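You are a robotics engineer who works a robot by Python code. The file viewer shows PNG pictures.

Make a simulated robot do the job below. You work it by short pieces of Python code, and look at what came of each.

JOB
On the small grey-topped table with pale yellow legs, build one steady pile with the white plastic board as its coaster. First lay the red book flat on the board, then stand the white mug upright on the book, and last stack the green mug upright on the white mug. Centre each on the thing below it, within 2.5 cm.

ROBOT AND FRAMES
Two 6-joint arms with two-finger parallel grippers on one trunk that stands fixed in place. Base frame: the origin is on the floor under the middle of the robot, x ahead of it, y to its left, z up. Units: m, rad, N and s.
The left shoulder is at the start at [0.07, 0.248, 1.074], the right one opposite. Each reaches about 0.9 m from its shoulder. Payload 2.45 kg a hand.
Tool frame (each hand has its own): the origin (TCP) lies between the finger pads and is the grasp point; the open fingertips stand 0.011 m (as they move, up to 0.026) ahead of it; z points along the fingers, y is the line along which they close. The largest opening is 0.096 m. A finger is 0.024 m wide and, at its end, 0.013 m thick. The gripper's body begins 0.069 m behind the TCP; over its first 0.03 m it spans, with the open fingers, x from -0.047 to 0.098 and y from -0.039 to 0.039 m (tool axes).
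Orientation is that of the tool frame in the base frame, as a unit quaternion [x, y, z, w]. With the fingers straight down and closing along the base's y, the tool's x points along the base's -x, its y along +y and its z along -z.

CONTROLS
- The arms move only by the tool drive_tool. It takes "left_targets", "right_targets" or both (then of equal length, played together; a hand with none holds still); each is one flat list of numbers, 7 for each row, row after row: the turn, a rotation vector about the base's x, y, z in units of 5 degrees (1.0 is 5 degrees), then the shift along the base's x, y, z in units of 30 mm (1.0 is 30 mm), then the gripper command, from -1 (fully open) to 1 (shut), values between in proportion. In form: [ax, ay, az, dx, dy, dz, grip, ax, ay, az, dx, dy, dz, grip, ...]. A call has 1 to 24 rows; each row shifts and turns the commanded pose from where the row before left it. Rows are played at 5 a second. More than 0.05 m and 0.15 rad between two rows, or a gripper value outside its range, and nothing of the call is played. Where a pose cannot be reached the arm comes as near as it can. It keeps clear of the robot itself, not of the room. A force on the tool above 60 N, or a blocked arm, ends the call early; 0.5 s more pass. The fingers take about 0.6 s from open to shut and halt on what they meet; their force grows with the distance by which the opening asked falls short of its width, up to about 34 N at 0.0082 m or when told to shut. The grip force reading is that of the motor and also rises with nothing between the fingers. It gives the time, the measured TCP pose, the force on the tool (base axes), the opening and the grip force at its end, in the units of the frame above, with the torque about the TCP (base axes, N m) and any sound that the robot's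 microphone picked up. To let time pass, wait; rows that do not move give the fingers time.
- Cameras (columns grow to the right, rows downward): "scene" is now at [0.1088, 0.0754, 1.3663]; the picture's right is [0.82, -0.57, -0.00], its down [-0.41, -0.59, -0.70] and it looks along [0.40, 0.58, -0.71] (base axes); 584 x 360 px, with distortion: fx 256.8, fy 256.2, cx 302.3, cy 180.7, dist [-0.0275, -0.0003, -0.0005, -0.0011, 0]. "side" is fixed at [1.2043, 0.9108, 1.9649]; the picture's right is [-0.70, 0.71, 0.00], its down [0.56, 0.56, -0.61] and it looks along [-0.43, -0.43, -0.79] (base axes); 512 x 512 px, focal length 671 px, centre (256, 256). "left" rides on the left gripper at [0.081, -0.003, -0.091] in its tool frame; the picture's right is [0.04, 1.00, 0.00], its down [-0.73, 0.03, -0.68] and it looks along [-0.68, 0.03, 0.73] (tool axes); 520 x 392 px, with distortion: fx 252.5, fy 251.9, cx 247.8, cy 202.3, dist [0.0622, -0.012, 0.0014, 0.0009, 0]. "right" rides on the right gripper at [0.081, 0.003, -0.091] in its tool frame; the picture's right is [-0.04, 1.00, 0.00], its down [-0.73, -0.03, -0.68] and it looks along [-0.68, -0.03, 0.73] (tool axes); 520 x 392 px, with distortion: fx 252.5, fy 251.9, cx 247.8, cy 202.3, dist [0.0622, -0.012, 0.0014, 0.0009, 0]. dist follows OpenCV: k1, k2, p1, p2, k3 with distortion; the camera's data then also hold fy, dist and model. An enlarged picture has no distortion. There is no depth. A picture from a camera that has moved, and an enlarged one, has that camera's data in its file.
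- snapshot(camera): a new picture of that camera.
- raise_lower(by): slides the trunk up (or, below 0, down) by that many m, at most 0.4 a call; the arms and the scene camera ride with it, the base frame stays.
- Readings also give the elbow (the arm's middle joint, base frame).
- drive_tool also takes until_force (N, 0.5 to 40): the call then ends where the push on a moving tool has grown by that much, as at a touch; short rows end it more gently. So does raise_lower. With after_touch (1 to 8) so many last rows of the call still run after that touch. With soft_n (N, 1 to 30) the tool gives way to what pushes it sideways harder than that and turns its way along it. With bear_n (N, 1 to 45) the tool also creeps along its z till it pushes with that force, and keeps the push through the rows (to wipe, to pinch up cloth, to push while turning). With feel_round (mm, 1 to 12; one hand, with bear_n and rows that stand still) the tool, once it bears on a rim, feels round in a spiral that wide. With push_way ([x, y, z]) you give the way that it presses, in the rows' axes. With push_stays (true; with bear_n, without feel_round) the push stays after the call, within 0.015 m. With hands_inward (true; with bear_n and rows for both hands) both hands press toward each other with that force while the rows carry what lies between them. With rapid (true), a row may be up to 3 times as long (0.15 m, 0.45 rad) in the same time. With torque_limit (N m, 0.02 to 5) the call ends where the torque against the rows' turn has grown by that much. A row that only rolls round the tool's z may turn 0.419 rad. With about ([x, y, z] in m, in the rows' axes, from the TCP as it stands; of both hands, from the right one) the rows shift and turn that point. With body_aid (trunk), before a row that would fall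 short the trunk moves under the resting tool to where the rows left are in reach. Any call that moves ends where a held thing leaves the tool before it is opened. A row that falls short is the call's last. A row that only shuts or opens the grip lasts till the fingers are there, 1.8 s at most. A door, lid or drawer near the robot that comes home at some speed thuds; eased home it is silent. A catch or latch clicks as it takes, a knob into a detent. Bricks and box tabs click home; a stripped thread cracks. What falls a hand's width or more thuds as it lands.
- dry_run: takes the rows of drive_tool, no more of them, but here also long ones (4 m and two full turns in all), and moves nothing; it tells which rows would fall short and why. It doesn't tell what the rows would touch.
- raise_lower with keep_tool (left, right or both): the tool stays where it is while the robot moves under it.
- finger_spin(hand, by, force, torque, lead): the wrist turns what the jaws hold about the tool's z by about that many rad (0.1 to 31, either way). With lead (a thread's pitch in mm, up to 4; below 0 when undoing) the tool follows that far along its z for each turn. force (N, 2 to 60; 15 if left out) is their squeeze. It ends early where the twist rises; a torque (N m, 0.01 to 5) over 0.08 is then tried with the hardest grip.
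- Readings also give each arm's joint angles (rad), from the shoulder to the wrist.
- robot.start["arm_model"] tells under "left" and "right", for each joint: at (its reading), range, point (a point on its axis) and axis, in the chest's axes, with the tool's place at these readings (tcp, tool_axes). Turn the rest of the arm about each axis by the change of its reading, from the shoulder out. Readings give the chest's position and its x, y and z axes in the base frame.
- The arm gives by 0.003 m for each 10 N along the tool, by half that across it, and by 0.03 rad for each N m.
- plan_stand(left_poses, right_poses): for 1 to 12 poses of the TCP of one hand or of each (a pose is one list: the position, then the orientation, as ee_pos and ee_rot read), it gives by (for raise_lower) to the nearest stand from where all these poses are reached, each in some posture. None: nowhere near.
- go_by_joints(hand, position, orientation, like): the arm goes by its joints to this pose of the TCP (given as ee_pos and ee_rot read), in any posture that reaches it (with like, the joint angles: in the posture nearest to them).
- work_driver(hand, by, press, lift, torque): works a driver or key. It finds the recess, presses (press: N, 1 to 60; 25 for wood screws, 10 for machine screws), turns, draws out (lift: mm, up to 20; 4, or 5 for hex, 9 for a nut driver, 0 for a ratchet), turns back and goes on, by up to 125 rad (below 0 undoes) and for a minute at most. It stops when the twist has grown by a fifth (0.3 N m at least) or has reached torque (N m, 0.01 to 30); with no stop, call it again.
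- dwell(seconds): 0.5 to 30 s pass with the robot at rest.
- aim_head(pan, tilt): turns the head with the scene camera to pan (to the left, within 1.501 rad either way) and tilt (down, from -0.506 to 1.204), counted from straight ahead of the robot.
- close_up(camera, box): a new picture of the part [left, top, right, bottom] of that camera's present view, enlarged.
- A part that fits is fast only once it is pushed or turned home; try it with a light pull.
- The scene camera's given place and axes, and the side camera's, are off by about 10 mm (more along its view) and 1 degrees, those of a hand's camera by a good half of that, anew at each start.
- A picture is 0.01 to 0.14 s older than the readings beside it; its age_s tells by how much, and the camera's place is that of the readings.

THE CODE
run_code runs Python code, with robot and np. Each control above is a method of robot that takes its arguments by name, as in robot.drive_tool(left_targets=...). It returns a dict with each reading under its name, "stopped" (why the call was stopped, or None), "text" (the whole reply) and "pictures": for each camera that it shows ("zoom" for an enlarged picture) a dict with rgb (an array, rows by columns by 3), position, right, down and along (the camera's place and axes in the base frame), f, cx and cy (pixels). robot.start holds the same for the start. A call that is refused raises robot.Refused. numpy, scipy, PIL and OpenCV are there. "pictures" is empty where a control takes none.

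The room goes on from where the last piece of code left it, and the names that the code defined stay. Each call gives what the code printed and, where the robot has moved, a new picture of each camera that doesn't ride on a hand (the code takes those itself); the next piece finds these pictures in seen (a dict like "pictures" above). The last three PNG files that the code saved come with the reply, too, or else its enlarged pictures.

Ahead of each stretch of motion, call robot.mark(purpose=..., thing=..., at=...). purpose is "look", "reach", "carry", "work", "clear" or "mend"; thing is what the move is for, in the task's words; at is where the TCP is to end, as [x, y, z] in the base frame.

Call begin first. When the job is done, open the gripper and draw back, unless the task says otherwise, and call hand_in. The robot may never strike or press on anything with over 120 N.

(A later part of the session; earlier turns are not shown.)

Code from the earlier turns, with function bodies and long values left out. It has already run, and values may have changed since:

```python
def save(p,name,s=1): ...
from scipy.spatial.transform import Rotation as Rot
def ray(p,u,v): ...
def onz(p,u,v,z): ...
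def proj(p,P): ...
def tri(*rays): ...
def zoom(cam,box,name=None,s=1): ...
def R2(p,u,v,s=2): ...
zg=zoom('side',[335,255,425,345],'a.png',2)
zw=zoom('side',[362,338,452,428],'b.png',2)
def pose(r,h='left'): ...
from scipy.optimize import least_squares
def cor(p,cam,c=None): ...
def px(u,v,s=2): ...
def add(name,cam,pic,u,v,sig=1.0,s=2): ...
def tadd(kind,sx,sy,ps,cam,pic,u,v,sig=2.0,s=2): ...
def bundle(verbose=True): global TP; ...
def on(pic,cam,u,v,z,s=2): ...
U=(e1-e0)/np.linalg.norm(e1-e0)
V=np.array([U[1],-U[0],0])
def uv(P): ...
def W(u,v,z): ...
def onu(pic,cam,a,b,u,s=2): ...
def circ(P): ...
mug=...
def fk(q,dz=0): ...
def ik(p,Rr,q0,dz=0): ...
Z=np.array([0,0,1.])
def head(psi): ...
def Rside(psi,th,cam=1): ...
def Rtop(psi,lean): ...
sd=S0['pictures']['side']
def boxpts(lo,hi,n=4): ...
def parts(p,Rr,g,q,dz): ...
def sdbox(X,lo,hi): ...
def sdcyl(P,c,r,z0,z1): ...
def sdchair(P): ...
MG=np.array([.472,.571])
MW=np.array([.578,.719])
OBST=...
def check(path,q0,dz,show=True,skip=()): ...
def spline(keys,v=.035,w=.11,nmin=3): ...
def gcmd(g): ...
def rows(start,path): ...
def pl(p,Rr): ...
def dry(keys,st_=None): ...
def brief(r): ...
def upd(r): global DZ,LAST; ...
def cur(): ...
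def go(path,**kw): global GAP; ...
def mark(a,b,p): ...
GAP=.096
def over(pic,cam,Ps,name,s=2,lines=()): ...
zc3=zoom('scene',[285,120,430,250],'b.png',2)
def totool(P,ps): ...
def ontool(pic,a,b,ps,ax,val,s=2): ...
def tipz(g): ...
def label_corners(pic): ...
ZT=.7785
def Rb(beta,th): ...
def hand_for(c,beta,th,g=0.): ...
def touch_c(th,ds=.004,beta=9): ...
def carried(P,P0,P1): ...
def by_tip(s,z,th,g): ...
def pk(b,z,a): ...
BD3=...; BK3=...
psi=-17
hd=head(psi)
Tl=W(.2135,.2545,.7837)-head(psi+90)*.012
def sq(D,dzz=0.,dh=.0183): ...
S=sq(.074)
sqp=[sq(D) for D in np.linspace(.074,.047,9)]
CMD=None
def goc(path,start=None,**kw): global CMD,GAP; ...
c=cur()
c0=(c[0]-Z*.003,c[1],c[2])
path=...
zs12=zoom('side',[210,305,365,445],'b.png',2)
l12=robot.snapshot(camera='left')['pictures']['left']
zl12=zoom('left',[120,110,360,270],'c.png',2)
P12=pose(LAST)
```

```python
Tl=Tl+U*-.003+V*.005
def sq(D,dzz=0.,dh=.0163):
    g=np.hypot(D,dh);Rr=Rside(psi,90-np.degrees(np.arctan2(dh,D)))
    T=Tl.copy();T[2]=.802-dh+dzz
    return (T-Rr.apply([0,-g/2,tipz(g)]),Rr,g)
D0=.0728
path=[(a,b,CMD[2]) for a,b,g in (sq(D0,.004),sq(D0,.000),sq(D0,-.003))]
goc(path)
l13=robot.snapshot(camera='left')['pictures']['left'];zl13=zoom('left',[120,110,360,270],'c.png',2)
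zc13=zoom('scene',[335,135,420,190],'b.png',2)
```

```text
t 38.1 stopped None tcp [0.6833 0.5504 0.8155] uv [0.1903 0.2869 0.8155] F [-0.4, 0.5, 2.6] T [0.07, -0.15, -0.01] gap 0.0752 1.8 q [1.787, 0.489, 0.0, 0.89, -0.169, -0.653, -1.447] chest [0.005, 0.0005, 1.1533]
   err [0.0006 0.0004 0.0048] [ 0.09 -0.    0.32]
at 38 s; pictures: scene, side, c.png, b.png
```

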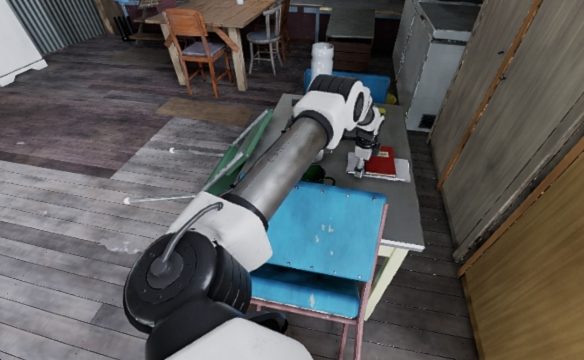

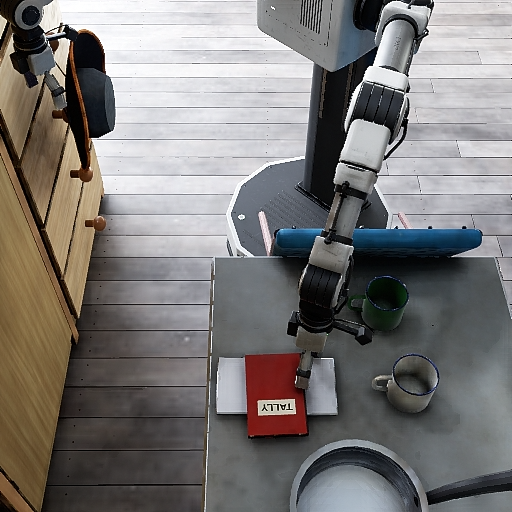

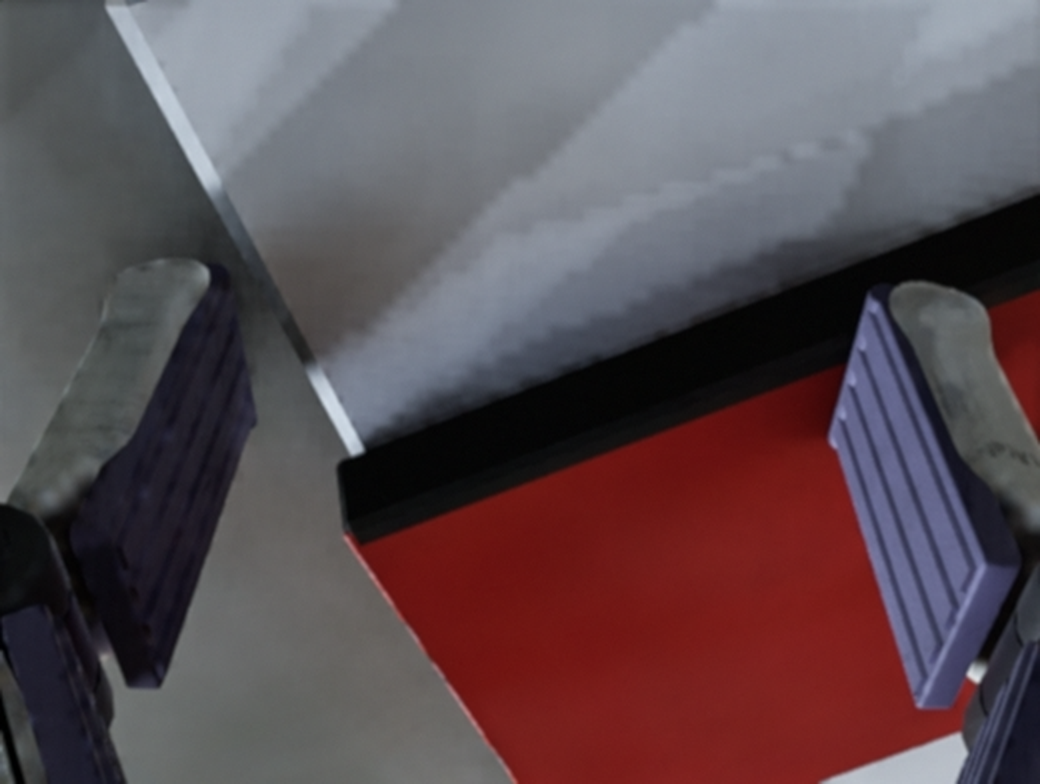

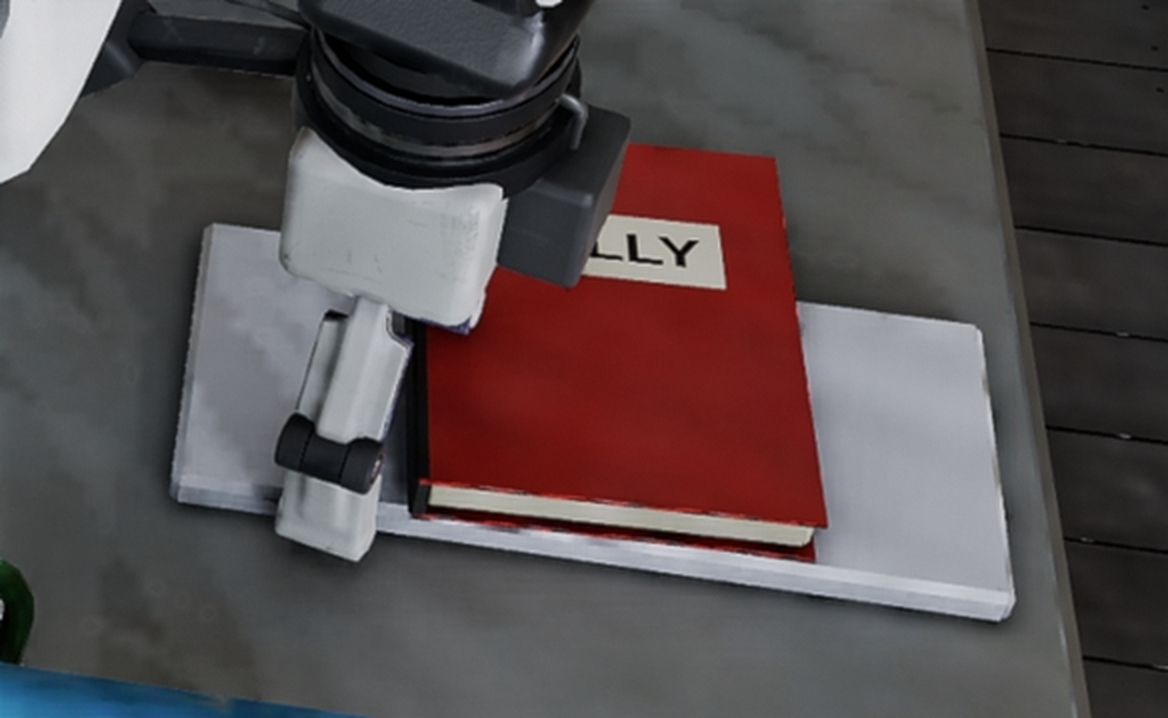

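```python
g0=CMD[2]
path=[(*sq(.0723,-.0055,.018)[:2],g0),(*sq(.0723,-.007,.019)[:2],g0)]+[sq(D,-.007,.019) for D in(.069,.0657,.0624,.0591)]
goc(path)
zl13=zoom('left',[120,110,360,270],'c.png',2)
zc13=zoom('scene',[335,135,420,190],'b.png',2)
zs12=zoom('side',[210,305,365,445],'a.png',2)
```

```text
t 39.7 stopped None tcp [0.6756 0.5469 0.8143] uv [0.1932 0.279  0.8143] F [2.3, 2.0, 11.3] T [0.19, -0.42, 0.05] gap 0.0635 5.4 q [1.864, 0.51, 0.0, 1.086, -0.311, -0.428, -1.332] chest [0.0048, -0.0, 1.1532]
   err [0.0008 0.0016 0.0065] [ 0.19 -1.08  0.03]
at 40 s; pictures: scene, side, c.png, b.png, a.png
```

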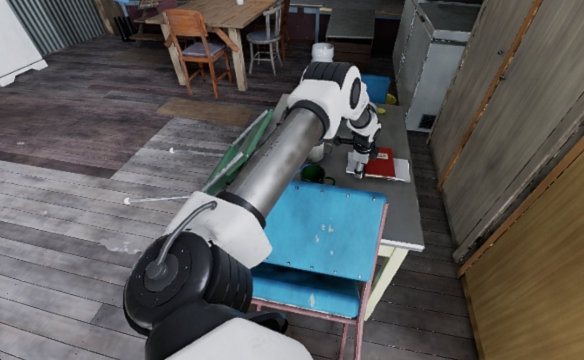

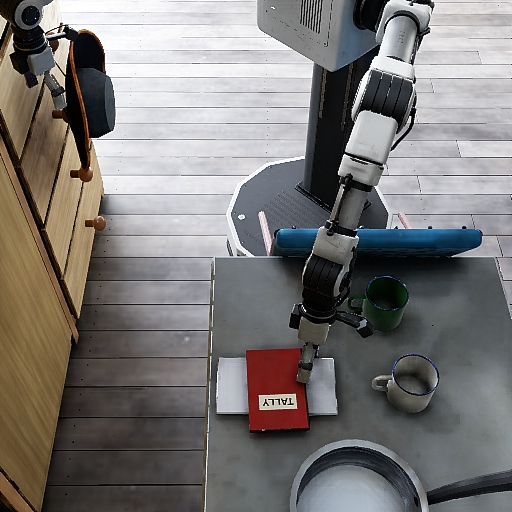

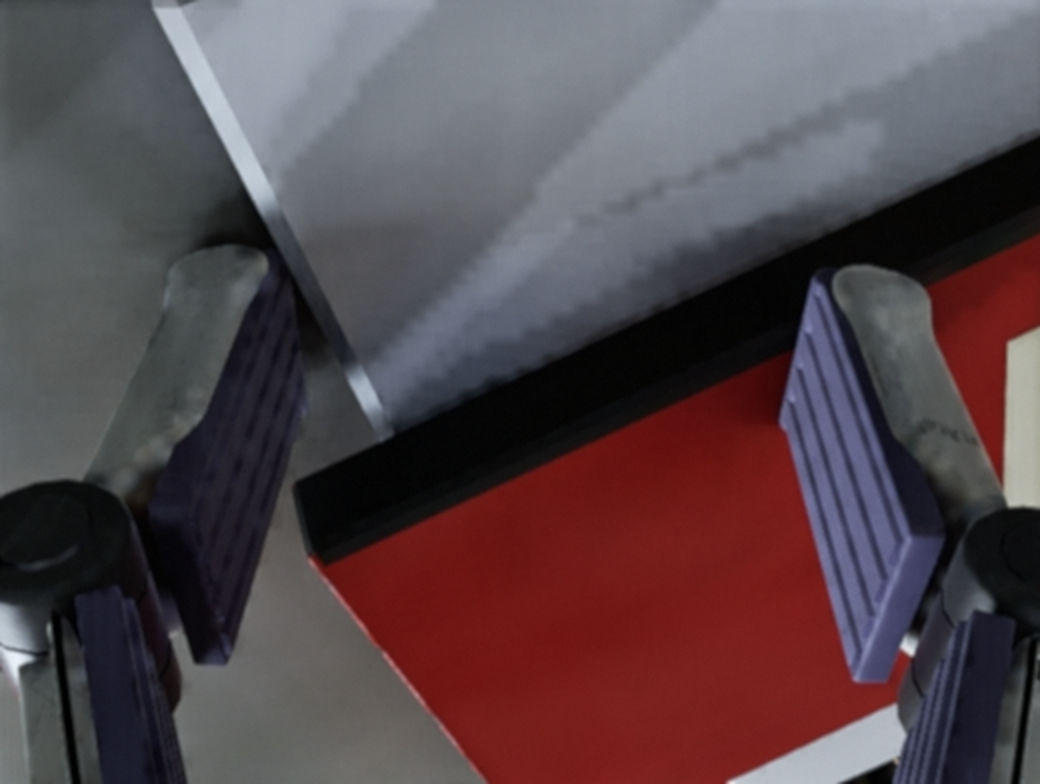

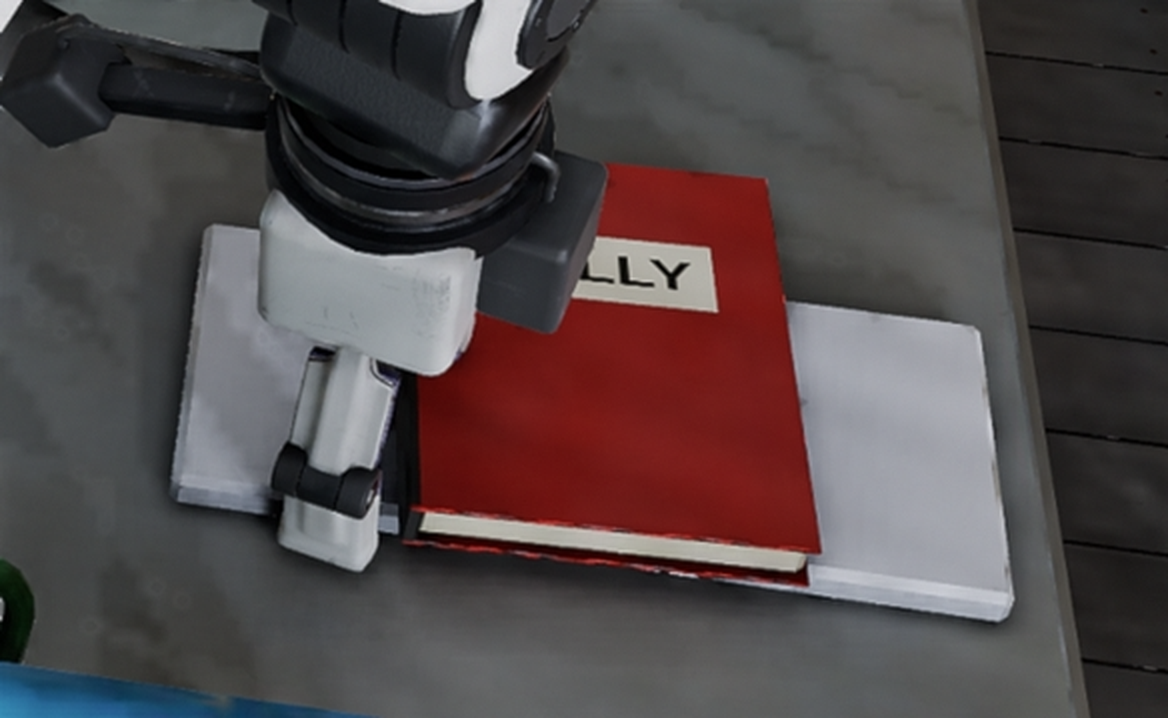

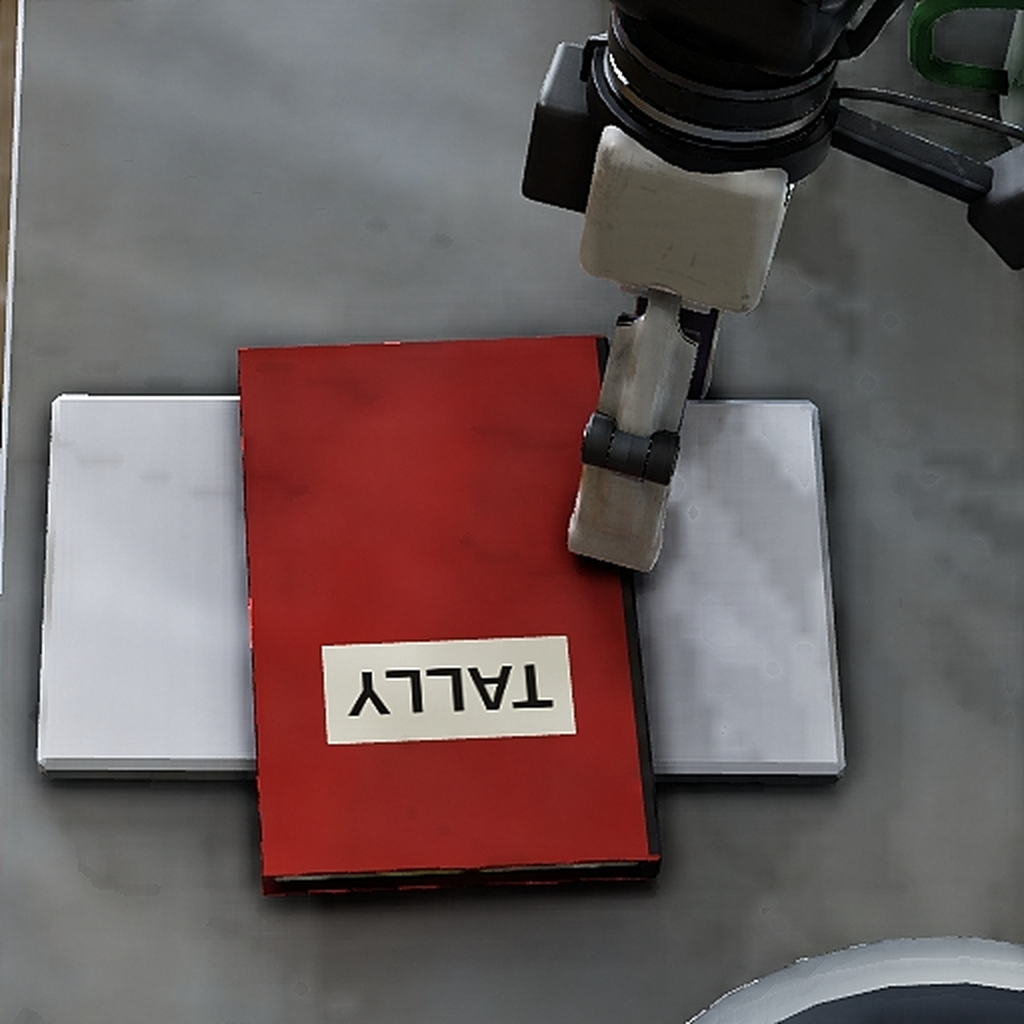

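```python
def ring(c,r,z,n=48):
    a=np.linspace(0,2*np.pi,n,endpoint=False);return np.c_[c[0]+r*np.cos(a),c[1]+r*np.sin(a),np.full(n,z)]
srim={'white':[(274,108),(290,83),(335,71),(375,83),(399,108),(388,134),(342,147),(298,136)],'green':[(263,287),(283,257),(330,243),(380,255),(409,292),(393,327),(342,342),(288,326)]}
MUG={}
for k,(z,rim,bot) in mug.items():
    def f(x):
        r=[np.linalg.norm(on(z,'side',a,b,x[2])[:2]-x[:2])-x[3] for a,b in rim]+[np.linalg.norm(on(zc3,'scene',a,b,x[2])[:2]-x[:2])-x[3] for a,b in srim[k]]
        return r+[np.linalg.norm(on(z,'side',a,b,x[4])[:2]-x[:2])-x[5] for a,b in bot]
    s=least_squares(f,[*(MG if k=='green' else MW),.857,.042,.78,.042]);MUG[k]=s.x;print(k,s.x,uv(s.x[:3]),np.abs(s.fun).max())
for k,z,a,b in[('green',zg,230,475),('white',zw,230,446)]:
    d=uv(on(z,'side',a,b,MUG[k][2]-.014))-uv(MUG[k][:3]);print(k,'handle',d,np.degrees(np.arctan2(d[0],d[1])))
MG=MUG['green'][:2];MW=MUG['white'][:2]
OBST['board']=lambda P:sdbox(uv(P),[.018,.257,.7],[.249,.377,.789])
OBST['book']=lambda P:sdbox(uv(P),[.075,.23,.789],[.195,.40,.804])
pr=np.array([on(sd,'side',a,b,.87,1) for a,b in[(291,500),(305,462),(352,439),(400,456),(427,495)]]);pc,prr,_=circ(pr);print('pan',uv(np.r_[pc,0]),prr)
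OBST['pan']=lambda P:sdcyl(P,pc,prr+.01,ZT,.89)
```

```text
green [0.4703 0.5732 0.8617 0.0428 0.7855 0.0424] [0.3569 0.1523 0.8617] 0.0017809551377023364
white [0.5759 0.7219 0.8604 0.0429 0.7831 0.0419] [0.3875 0.3321 0.8604] 0.0025545074444348337
green handle [-0.0627 -0.0006 -0.014 ] -90.58153978381921
white handle [-0.0601 -0.0012 -0.014 ] -91.10734168678414
pan [0.2591 0.5722 0.    ] 0.11158286494192143
at 40 s; pictures: none, as the robot has not moved
```

```python
path=[sq(D,-.006,.019) for D in(.0558,.0525,.0492,.0459)]
goc(path)
zs12=zoom('side',[210,305,365,445])
LEAN=25
Rw_=Rtop(-48,LEAN);GW=np.r_[MW,.8475]+head(-48)*.003
pre=GW-Rw_.apply([0,0,.045])+Z*.012
c=CMD
path=[(c[0]+Z*.006,c[1],c[2]+.003)]
path+=spline([path[0],(c[0]+Z*.03-V*.006,c[1],.06),(W(.27,.30,.905),Rtop(-80,12),.096),(pre,Rw_,.096)])
q=check(path+[(GW,Rw_,.096)],LAST['left_joint angles'],DZ,skip=['table','book','board'])
t=robot.dry_run(left_targets=rows(c,path+[(GW,Rw_,.096)]))['text'];print(t)
```

```text
t 40.9 stopped None tcp [0.6679 0.5427 0.816 ] uv [0.1957 0.2706 0.816 ] F [2.2, 1.5, 7.9] T [0.09, -0.27, 0.0] gap 0.0503 4.4 q [1.916, 0.524, 0.0, 1.225, -0.592, -0.276, -1.075] chest [0.0043, 0.0012, 1.1529]
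   err [0.0006 0.0019 0.0062] [ 0.39 -0.71 -0.03]
n 17 maxerr 0.0 at 9 qmin [ 1.9   0.51  0.    0.73 -0.61 -1.05 -1.31] qmax [ 2.17  1.02  0.    1.26  0.15 -0.31 -0.89] maxstep [0.26 0.09 0.   0.15 0.36 0.16 0.2 ]
    [(('finger', 'white'), 0.005, 16), (('knuckle', 'white'), 0.017, 16), (('body', 'white'), 0.041, 16), (('cam', 'white'), 0.054, 16), (('flange', 'white'), 0.062, 16), (('cam', 'green'), 0.072, 0)]
every row is in reach
at 41 s; pictures: scene, side, 124_zoom.png
```

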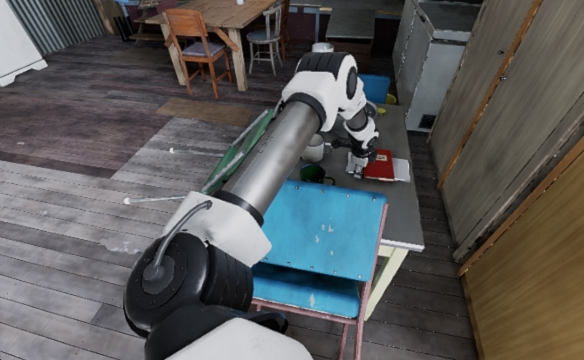

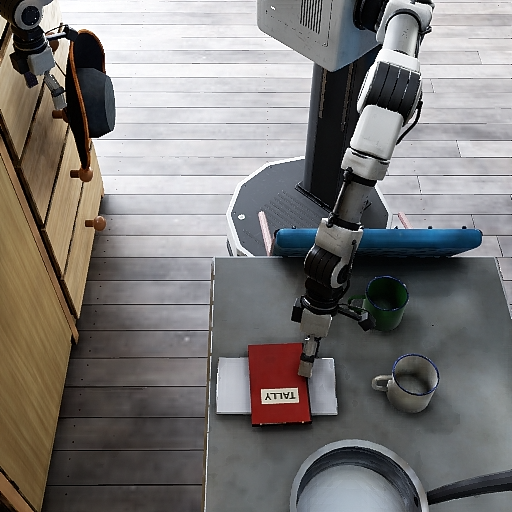

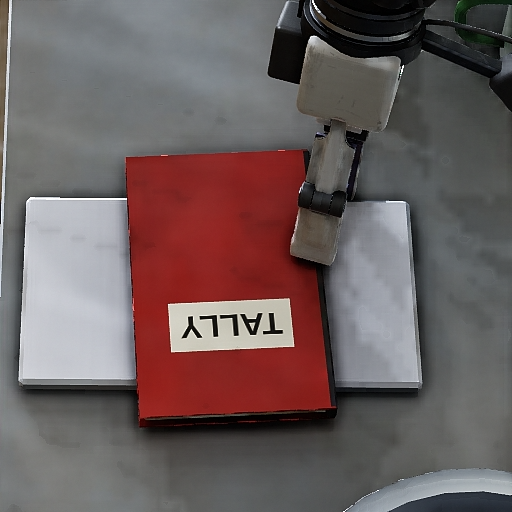

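```python
path=[(c[0]+Z*.006,c[1],c[2]+.003)]
path+=spline([path[0],(c[0]+Z*.032-hd*.005+U*.003,c[1],.058),(W(.27,.30,.905),Rtop(-80,12),.096),(pre,Rw_,.096)])
mark('reach','white mug',GW)
goc(path)
l14=robot.snapshot(camera='left')['pictures']['left'];m=MUG['white']
over(l14,'left',[],'a.png',lines=[ring(m,m[3],m[2]),ring(m,m[5],m[4])])
zl14=zoom('left',[120,60,380,250],'b.png',2)
zs14=zoom('side',[210,320,345,445],'c.png',2)
```

```text
t 45.1 stopped None tcp [0.5583 0.7235 0.9023] uv [0.4011 0.3208 0.9023] F [-0.1, 0.2, 0.1] T [0.01, 0.0, -0.02] gap 0.0941 0.1 q [2.217, 1.038, 0.0, 1.061, -0.283, -0.656, -0.848] chest [0.0046, 0.0031, 1.1538]
   err [ 0.0017 -0.0006  0.002 ] [ 0.01  0.4  -0.11]
at 45 s; pictures: scene, side, a.png, b.png, c.png
```

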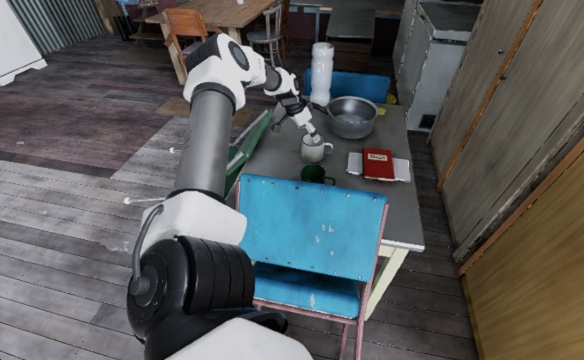

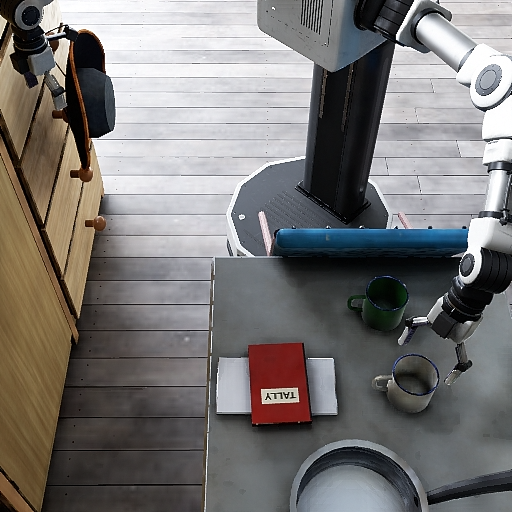

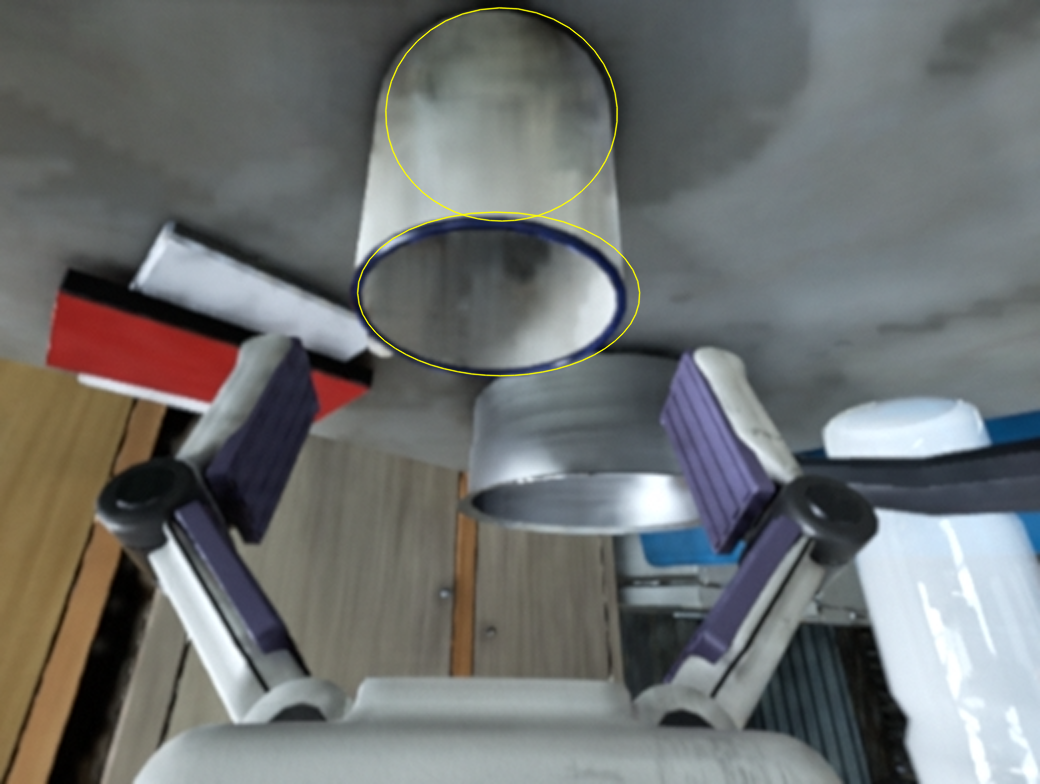

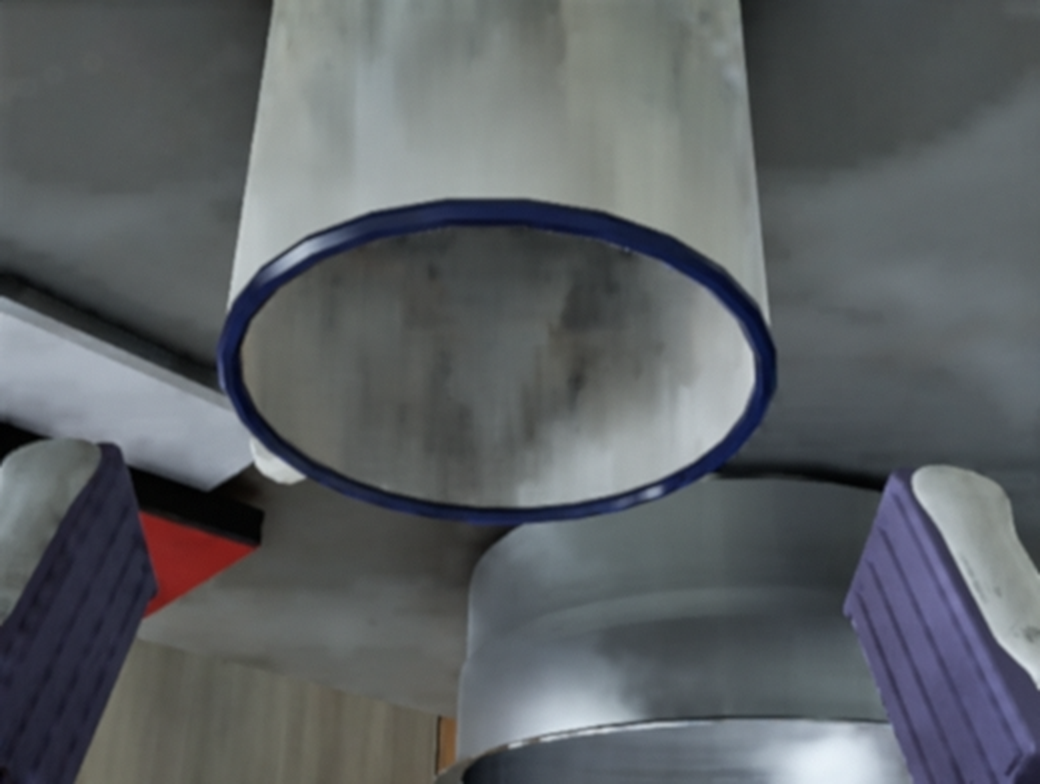

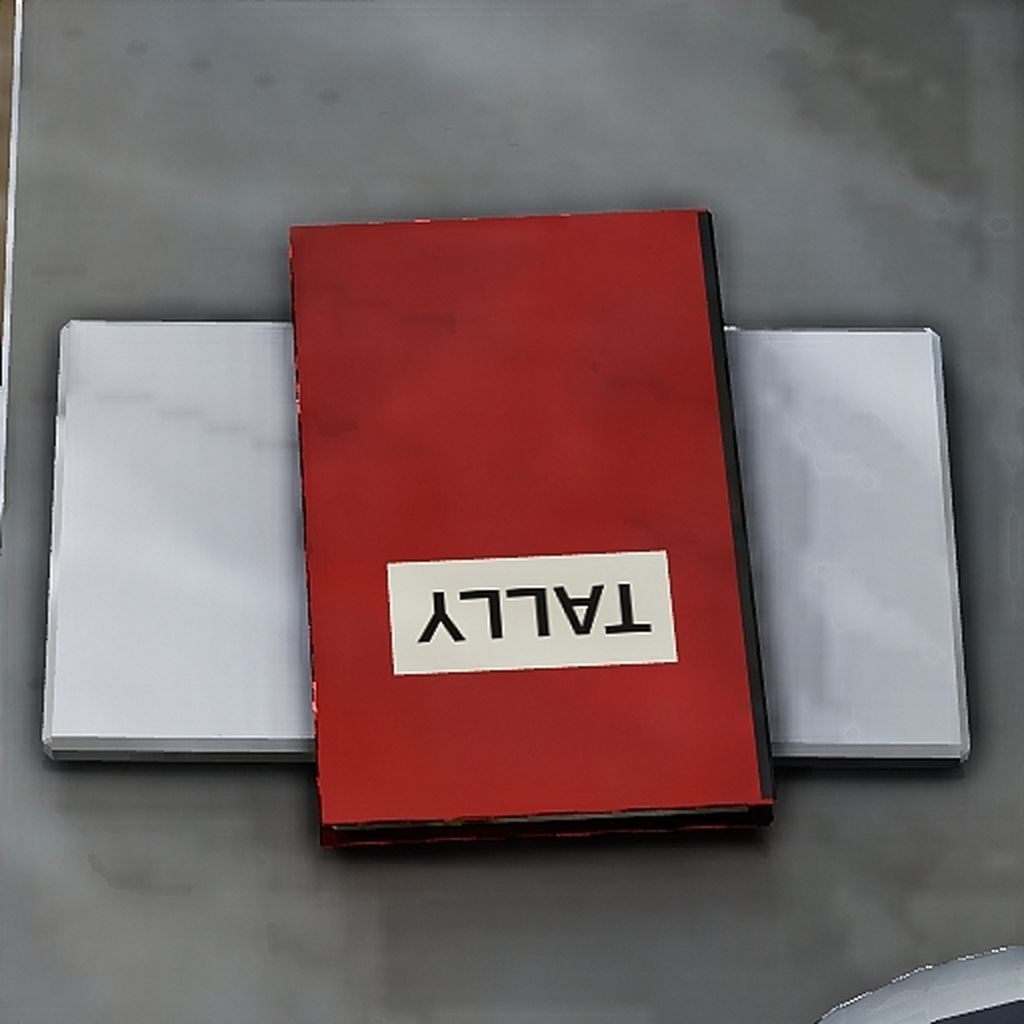

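```python
P14=pose(LAST)
BK4=np.array([on(zs14,'side',u,v,.803) for u,v in[(289,227),(711,209),(773,801),(320,823)]]);BD4=np.array([on(zs14,'side',u,v,.7885) for u,v in[(70,325),(931,332),(959,744),(53,736)]])
print('book',uv(BK4.mean(0)),'board',uv(BD4.mean(0)))
def raydist(pic,cam,ptsl,c,r,s=2,n=np.array([0,0,1.])):
    # least distance of each pixel's ray from a circle
    e1=np.cross(n,[0,1,0]);e1/=np.linalg.norm(e1);e2=np.cross(n,e1)
    a=np.linspace(0,2*np.pi,1440,endpoint=False);C=c+r*(np.outer(np.cos(a),e1)+np.outer(np.sin(a),e2));out=[]
    key=(id(pic),tuple(map(tuple,ptsl)))
    if key not in RC: RC[key]=[R2(cor(pic,cam),u,v,s) for u,v in ptsl]
    for o,d in RC[key]:
        dd=np.linalg.norm(np.cross(C-o,d),axis=1).min();X=o+d*((c-o)@n)/(d@n)
        out.append(dd if np.linalg.norm(X-c)>r else -dd)
    return np.array(out)
RC={}
wo=[(218,362),(232,303),(300,241),(390,208),(500,198),(610,213),(700,254),(762,312),(778,368),(755,430),(690,485),(600,513),(500,524),(400,512),(310,481),(248,429)]
wi=[(241,362),(268,297),(340,252),(430,229),(520,226),(620,246),(700,287),(754,360),(735,422),(670,475),(590,498),(500,507),(400,495),(320,467),(262,418)]
def f(x): return np.r_[raydist(zl14,'left',wo,x[:3],x[3])-x[4],raydist(zl14,'left',wi,x[:3],x[3])+x[4],.3*(raydist(zw,'side',mug['white'][1],x[:3],x[3])-x[4])]
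s=least_squares(f,[*MW,.858,.04,.002],diff_step=1e-4,x_scale=.001);print(s.x,np.abs(s.fun).max(),totool(s.x[:3],P14));WR=s.x
for R_ in(.04,.0405,.041):
    s=least_squares(lambda x:np.r_[raydist(zl14,'left',wo,x[:3],R_)-x[3],raydist(zl14,'left',wi,x[:3],R_)+x[3]],[*MW,.858,.002],diff_step=1e-4,x_scale=.001);print(R_,s.x,np.abs(s.fun).max(),totool(s.x[:3],P14))
print([ontool(zl14,a,b,P14,0,x) for a,b,x in[(119,447,.012),(159,592,-.012),(891,472,.012),(843,613,-.012)]])
```

```text
book [0.1375 0.3176 0.803 ] board [0.1332 0.3174 0.7885]
[0.5764 0.7192 0.8608 0.0405 0.0016] 0.0010889937882453016 [ 0.0006 -0.0033  0.0454]
0.04 [0.575  0.7191 0.8618 0.0016] 0.0005209429835242585 [ 0.0015 -0.0035  0.0439]
0.0405 [0.5766 0.719  0.8607 0.0016] 0.0005277480540247879 [ 0.0005 -0.0034  0.0456]
0.041 [0.5783 0.7189 0.8595 0.0016] 0.0005343463374619254 [-0.0006 -0.0034  0.0473]
[array([ 0.012 , -0.0504,  0.0135]), array([-0.012, -0.05 ,  0.013]), array([0.012 , 0.0462, 0.0129]), array([-0.012 ,  0.046 ,  0.0123])]
at 45 s; pictures: none, as the robot has not moved
```

```python
c=CMD;tg=c[0]+P14[1].apply([.0046,-.0012,.0574])
goc(spline([c,(tg,c[1],.096)],v=.018))
if np.linalg.norm(LAST['left_force'])<2.5:
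    goc([(tg,c[1],.086),(tg,c[1],.075),(tg,c[1],.075)])
PW=pose(LAST);CW=CMD
l15=robot.snapshot(camera='left')['pictures']['left']
over(l15,'left',[],'a.png',lines=[ring(WR,WR[3],WR[2])])
zs15=zoom('side',[362,320,472,428],'b.png',2)
```

```text
t 46.9 stopped None tcp [0.5784 0.7205 0.8469] uv [0.3848 0.3329 0.8469] F [-0.1, 0.1, -1.4] T [0.03, 0.01, 0.02] gap 0.0941 0.1 q [1.95, 0.942, 0.0, 0.922, 0.096, -0.635, -1.072] chest [0.0048, 0.0029, 1.1538]
   err [ 0.0009 -0.0008  0.0007] [ 0.01  0.4  -0.11]
t 48.6 stopped None tcp [0.5782 0.7207 0.8469] uv [0.3851 0.3329 0.8469] F [1.3, -0.1, 2.2] T [0.0, 0.01, 0.02] gap 0.0813 20.1 q [1.95, 0.944, 0.0, 0.922, 0.101, -0.635, -1.077] chest [0.0047, 0.0026, 1.1539]
   err [ 0.0011 -0.0008  0.0007] [ 0.11  0.15 -0.09]
at 49 s; pictures: scene, side, a.png, b.png
```

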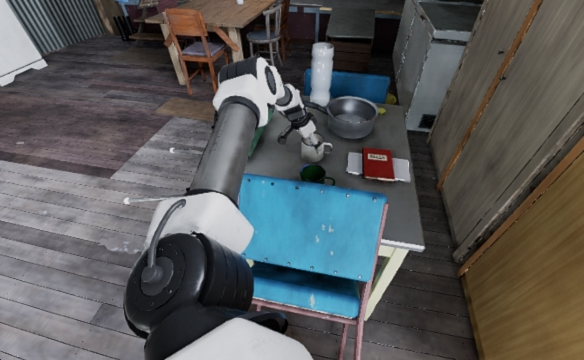

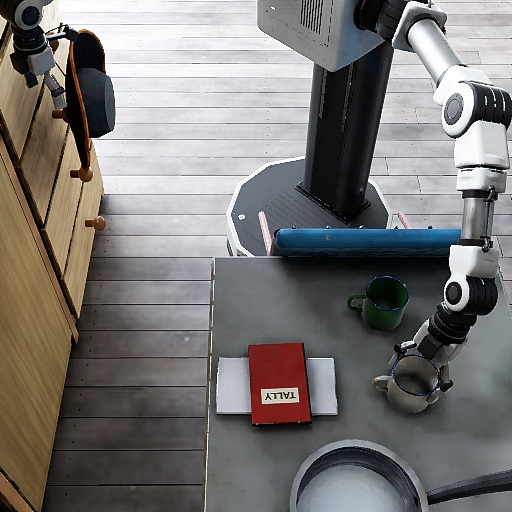

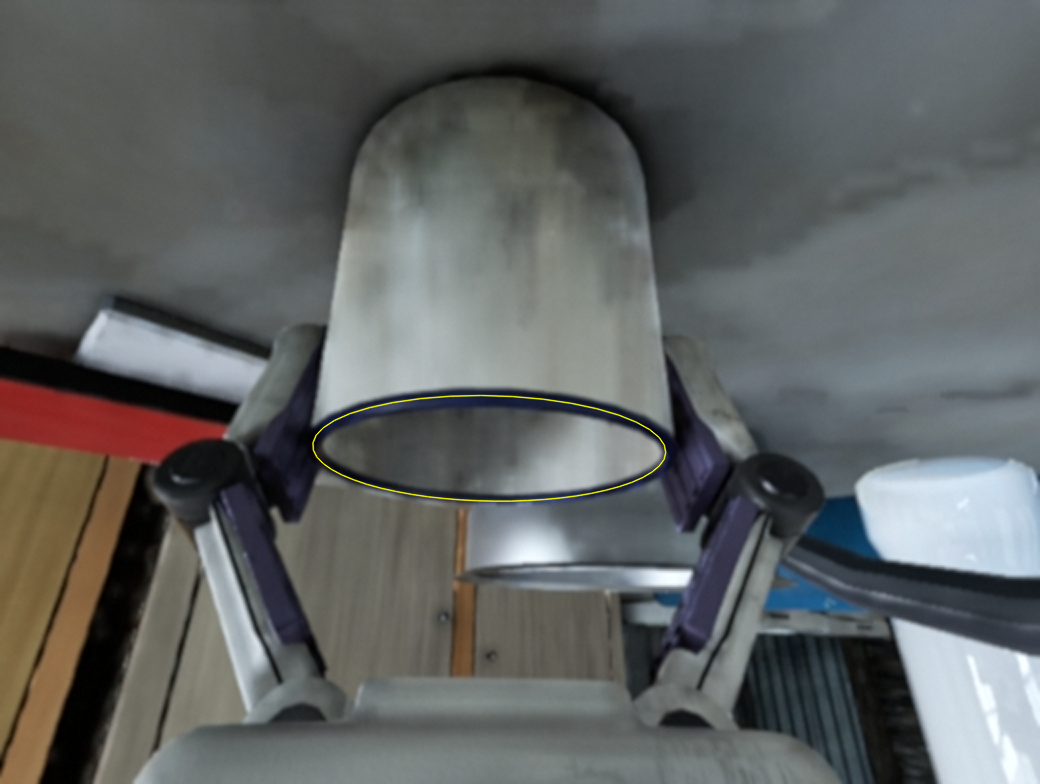

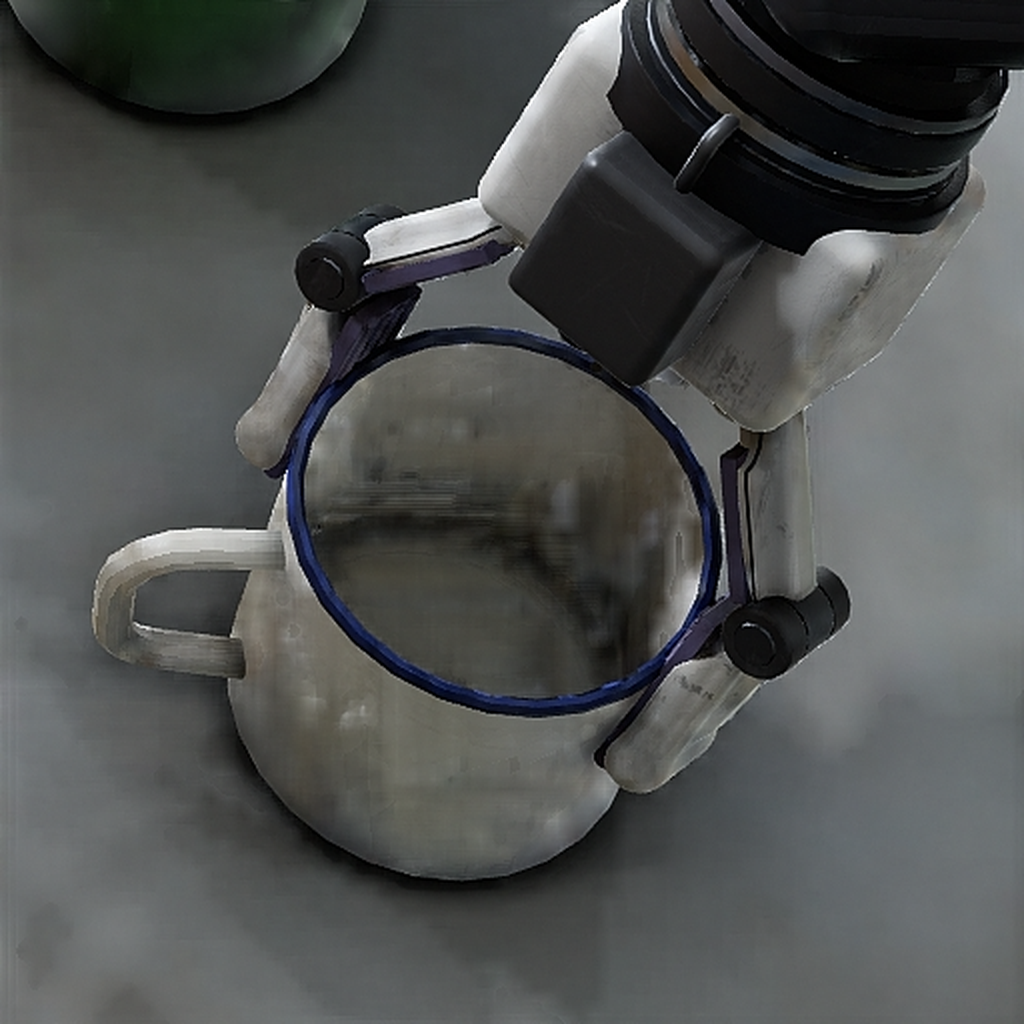

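```python
def Rz(dpsi): return Rot.from_rotvec(Z*np.radians(dpsi))
assert np.allclose(Rz(10).apply(head(0)),head(10))
PILE=W(.137,.3175,0)
D=Rz(15);off=D.apply(np.r_[CW[0][:2]-WR[:2],0])
tw=PILE+off+Z*(CW[0][2]+.0235);Rp=D*CW[1]
c=CMD
path=spline([c,(c[0]+Z*.035-U*.004,c[1],.075),((c[0]+tw)/2+Z*.052-V*.005,Rz(8)*c[1],.075),(tw+Z*.028+U*.004,Rp,.075),(tw+Z*.006,Rp,.075)],v=.028)
check([(a,b,.082) for a,b,g in path],LAST['left_joint angles'],DZ,skip=['white'])
t=robot.dry_run(left_targets=rows(c,path+[(tw-Z*.004,Rp,.075)]))['text'];print(t)
if 'every row' in t:
    mark('carry','white mug',tw)
    goc(path)
    l16=robot.snapshot(camera='left')['pictures']['left'];Pn=pose(LAST)
    over(l16,'left',[],'a.png',lines=[carried(ring(WR,WR[3],WR[2]),PW,Pn),BK4])
    zs16=zoom('side',[210,300,355,445],'b.png',2)
```

```text
n 13 maxerr 0.0 at 4 qmin [ 1.83  0.46  0.    0.82 -0.13 -0.67 -1.07] qmax [ 2.09  0.94  0.    1.06  0.12 -0.53 -0.24] maxstep [0.07 0.07 0.   0.06 0.09 0.04 0.12]
    [(('finger', 'book'), 0.05, 12), (('finger', 'table'), 0.056, 0), (('finger', 'board'), 0.065, 12), (('cam', 'green'), 0.077, 5), (('knuckle', 'green'), 0.08, 0), (('finger', 'pan'), 0.082, 6)]
every row is in reach
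t 51.7 stopped None tcp [0.7438 0.5368 0.8769] uv [0.1379 0.3202 0.8769] F [0.2, -0.1, -0.4] T [-0.02, -0.01, 0.01] gap 0.0813 20.5 q [1.866, 0.469, 0.0, 0.878, -0.024, -0.538, -0.258] chest [0.0063, 0.0015, 1.1529]
   err [ 0.0014 -0.0006  0.0012] [-0.35  0.13 -0.38]
at 52 s; pictures: scene, side, a.png, b.png
```

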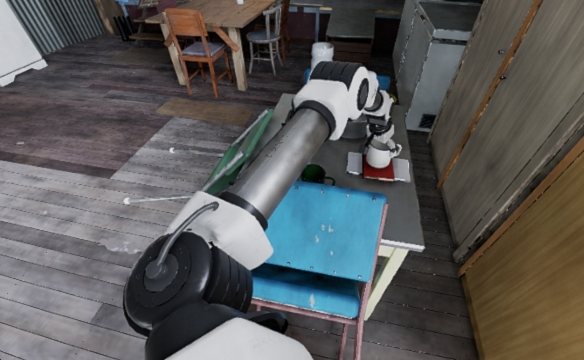

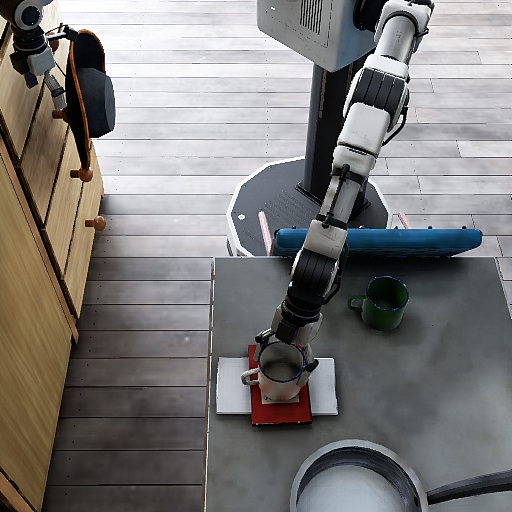

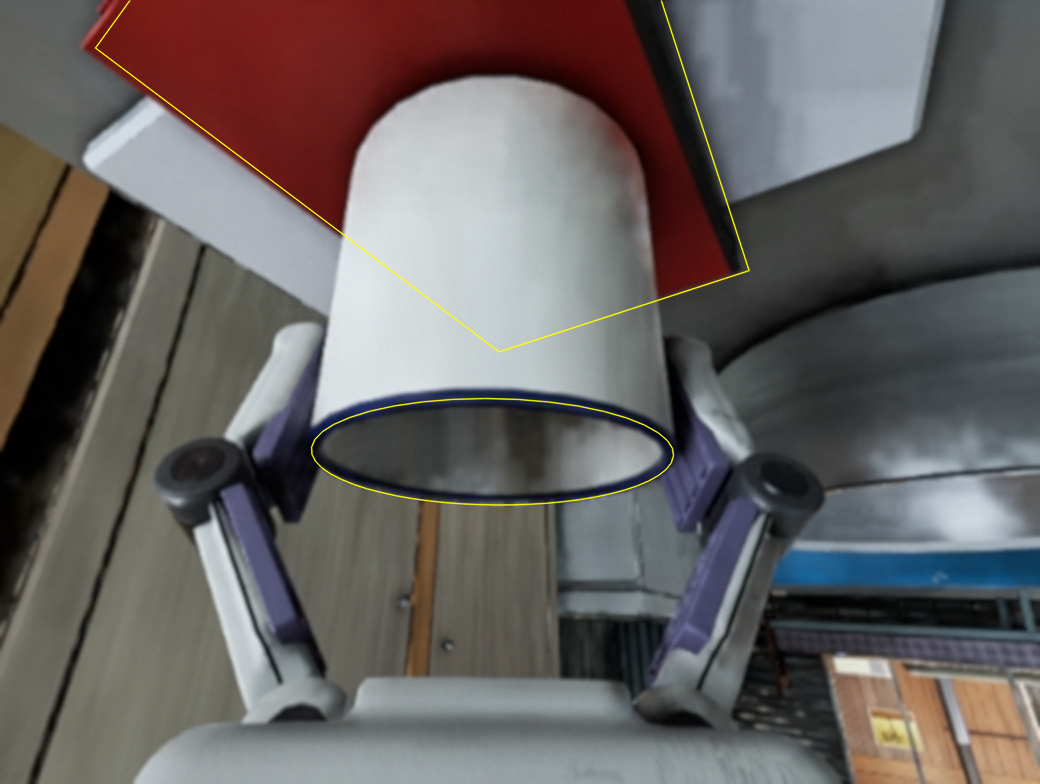

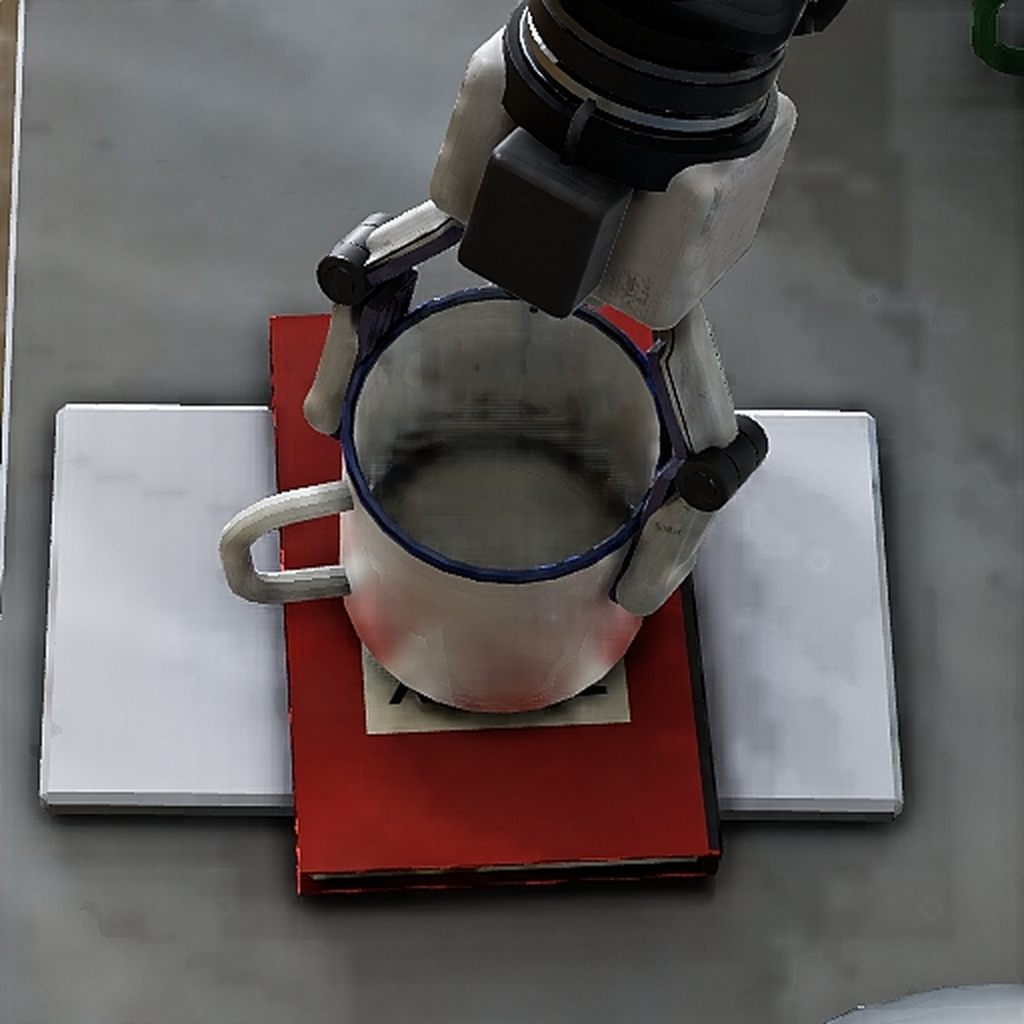

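```python
tw2=tw-U*.0015-Z*.001
goc(spline([CMD,(tw2,Rp,.075)],v=.005))
PWP=pose(LAST)
zl17=zoom('left',[120,20,380,270],'a.png',2)
Rg=Rtop(-100,LEAN);GG=np.r_[MG,.8465]+head(-100)*.002
preg=GG-Rg.apply([0,0,.045])+Z*.012
c=(tw2,Rp,.096)
pathg=spline([c,(tw2-Rp.apply([0,0,.02])+Z*.03,Rp,.096),(W(.26,.235,.93),Rtop(-68,LEAN),.096),(preg+Z*.01+V*.004,Rg,.096)])
check(pathg+spline([pathg[-1],(GG,Rg,.096)],v=.015),LAST['left_joint angles'],DZ,skip=['white'])
```

```text
t 52.8 stopped None tcp [0.744  0.5364 0.8716] uv [0.1375 0.32   0.8716] F [0.3, 1.1, 2.5] T [0.02, 0.04, 0.04] gap 0.0813 20.0 q [1.857, 0.466, 0.0, 0.881, -0.031, -0.517, -0.243] chest [0.0058, 0.0014, 1.153]
   err [ 0.0025 -0.0008  0.0029] [ 0.26 -0.19  0.23]
n 22 maxerr 0.0 at 7 qmin [ 1.84  0.46  0.    0.83 -0.94 -1.   -1.46] qmax [ 2.76  1.39  0.    1.53 -0.02 -0.48 -0.2 ] maxstep [0.09 0.11 0.   0.1  0.14 0.1  0.18]
    [(('finger', 'green'), 0.004, 18), (('knuckle', 'chair'), 0.014, 17), (('knuckle', 'green'), 0.017, 21), (('finger', 'chair'), 0.022, 16), (('body', 'chair'), 0.038, 21), (('body', 'green'), 0.04, 21)]
at 53 s; pictures: scene, side, a.png
```

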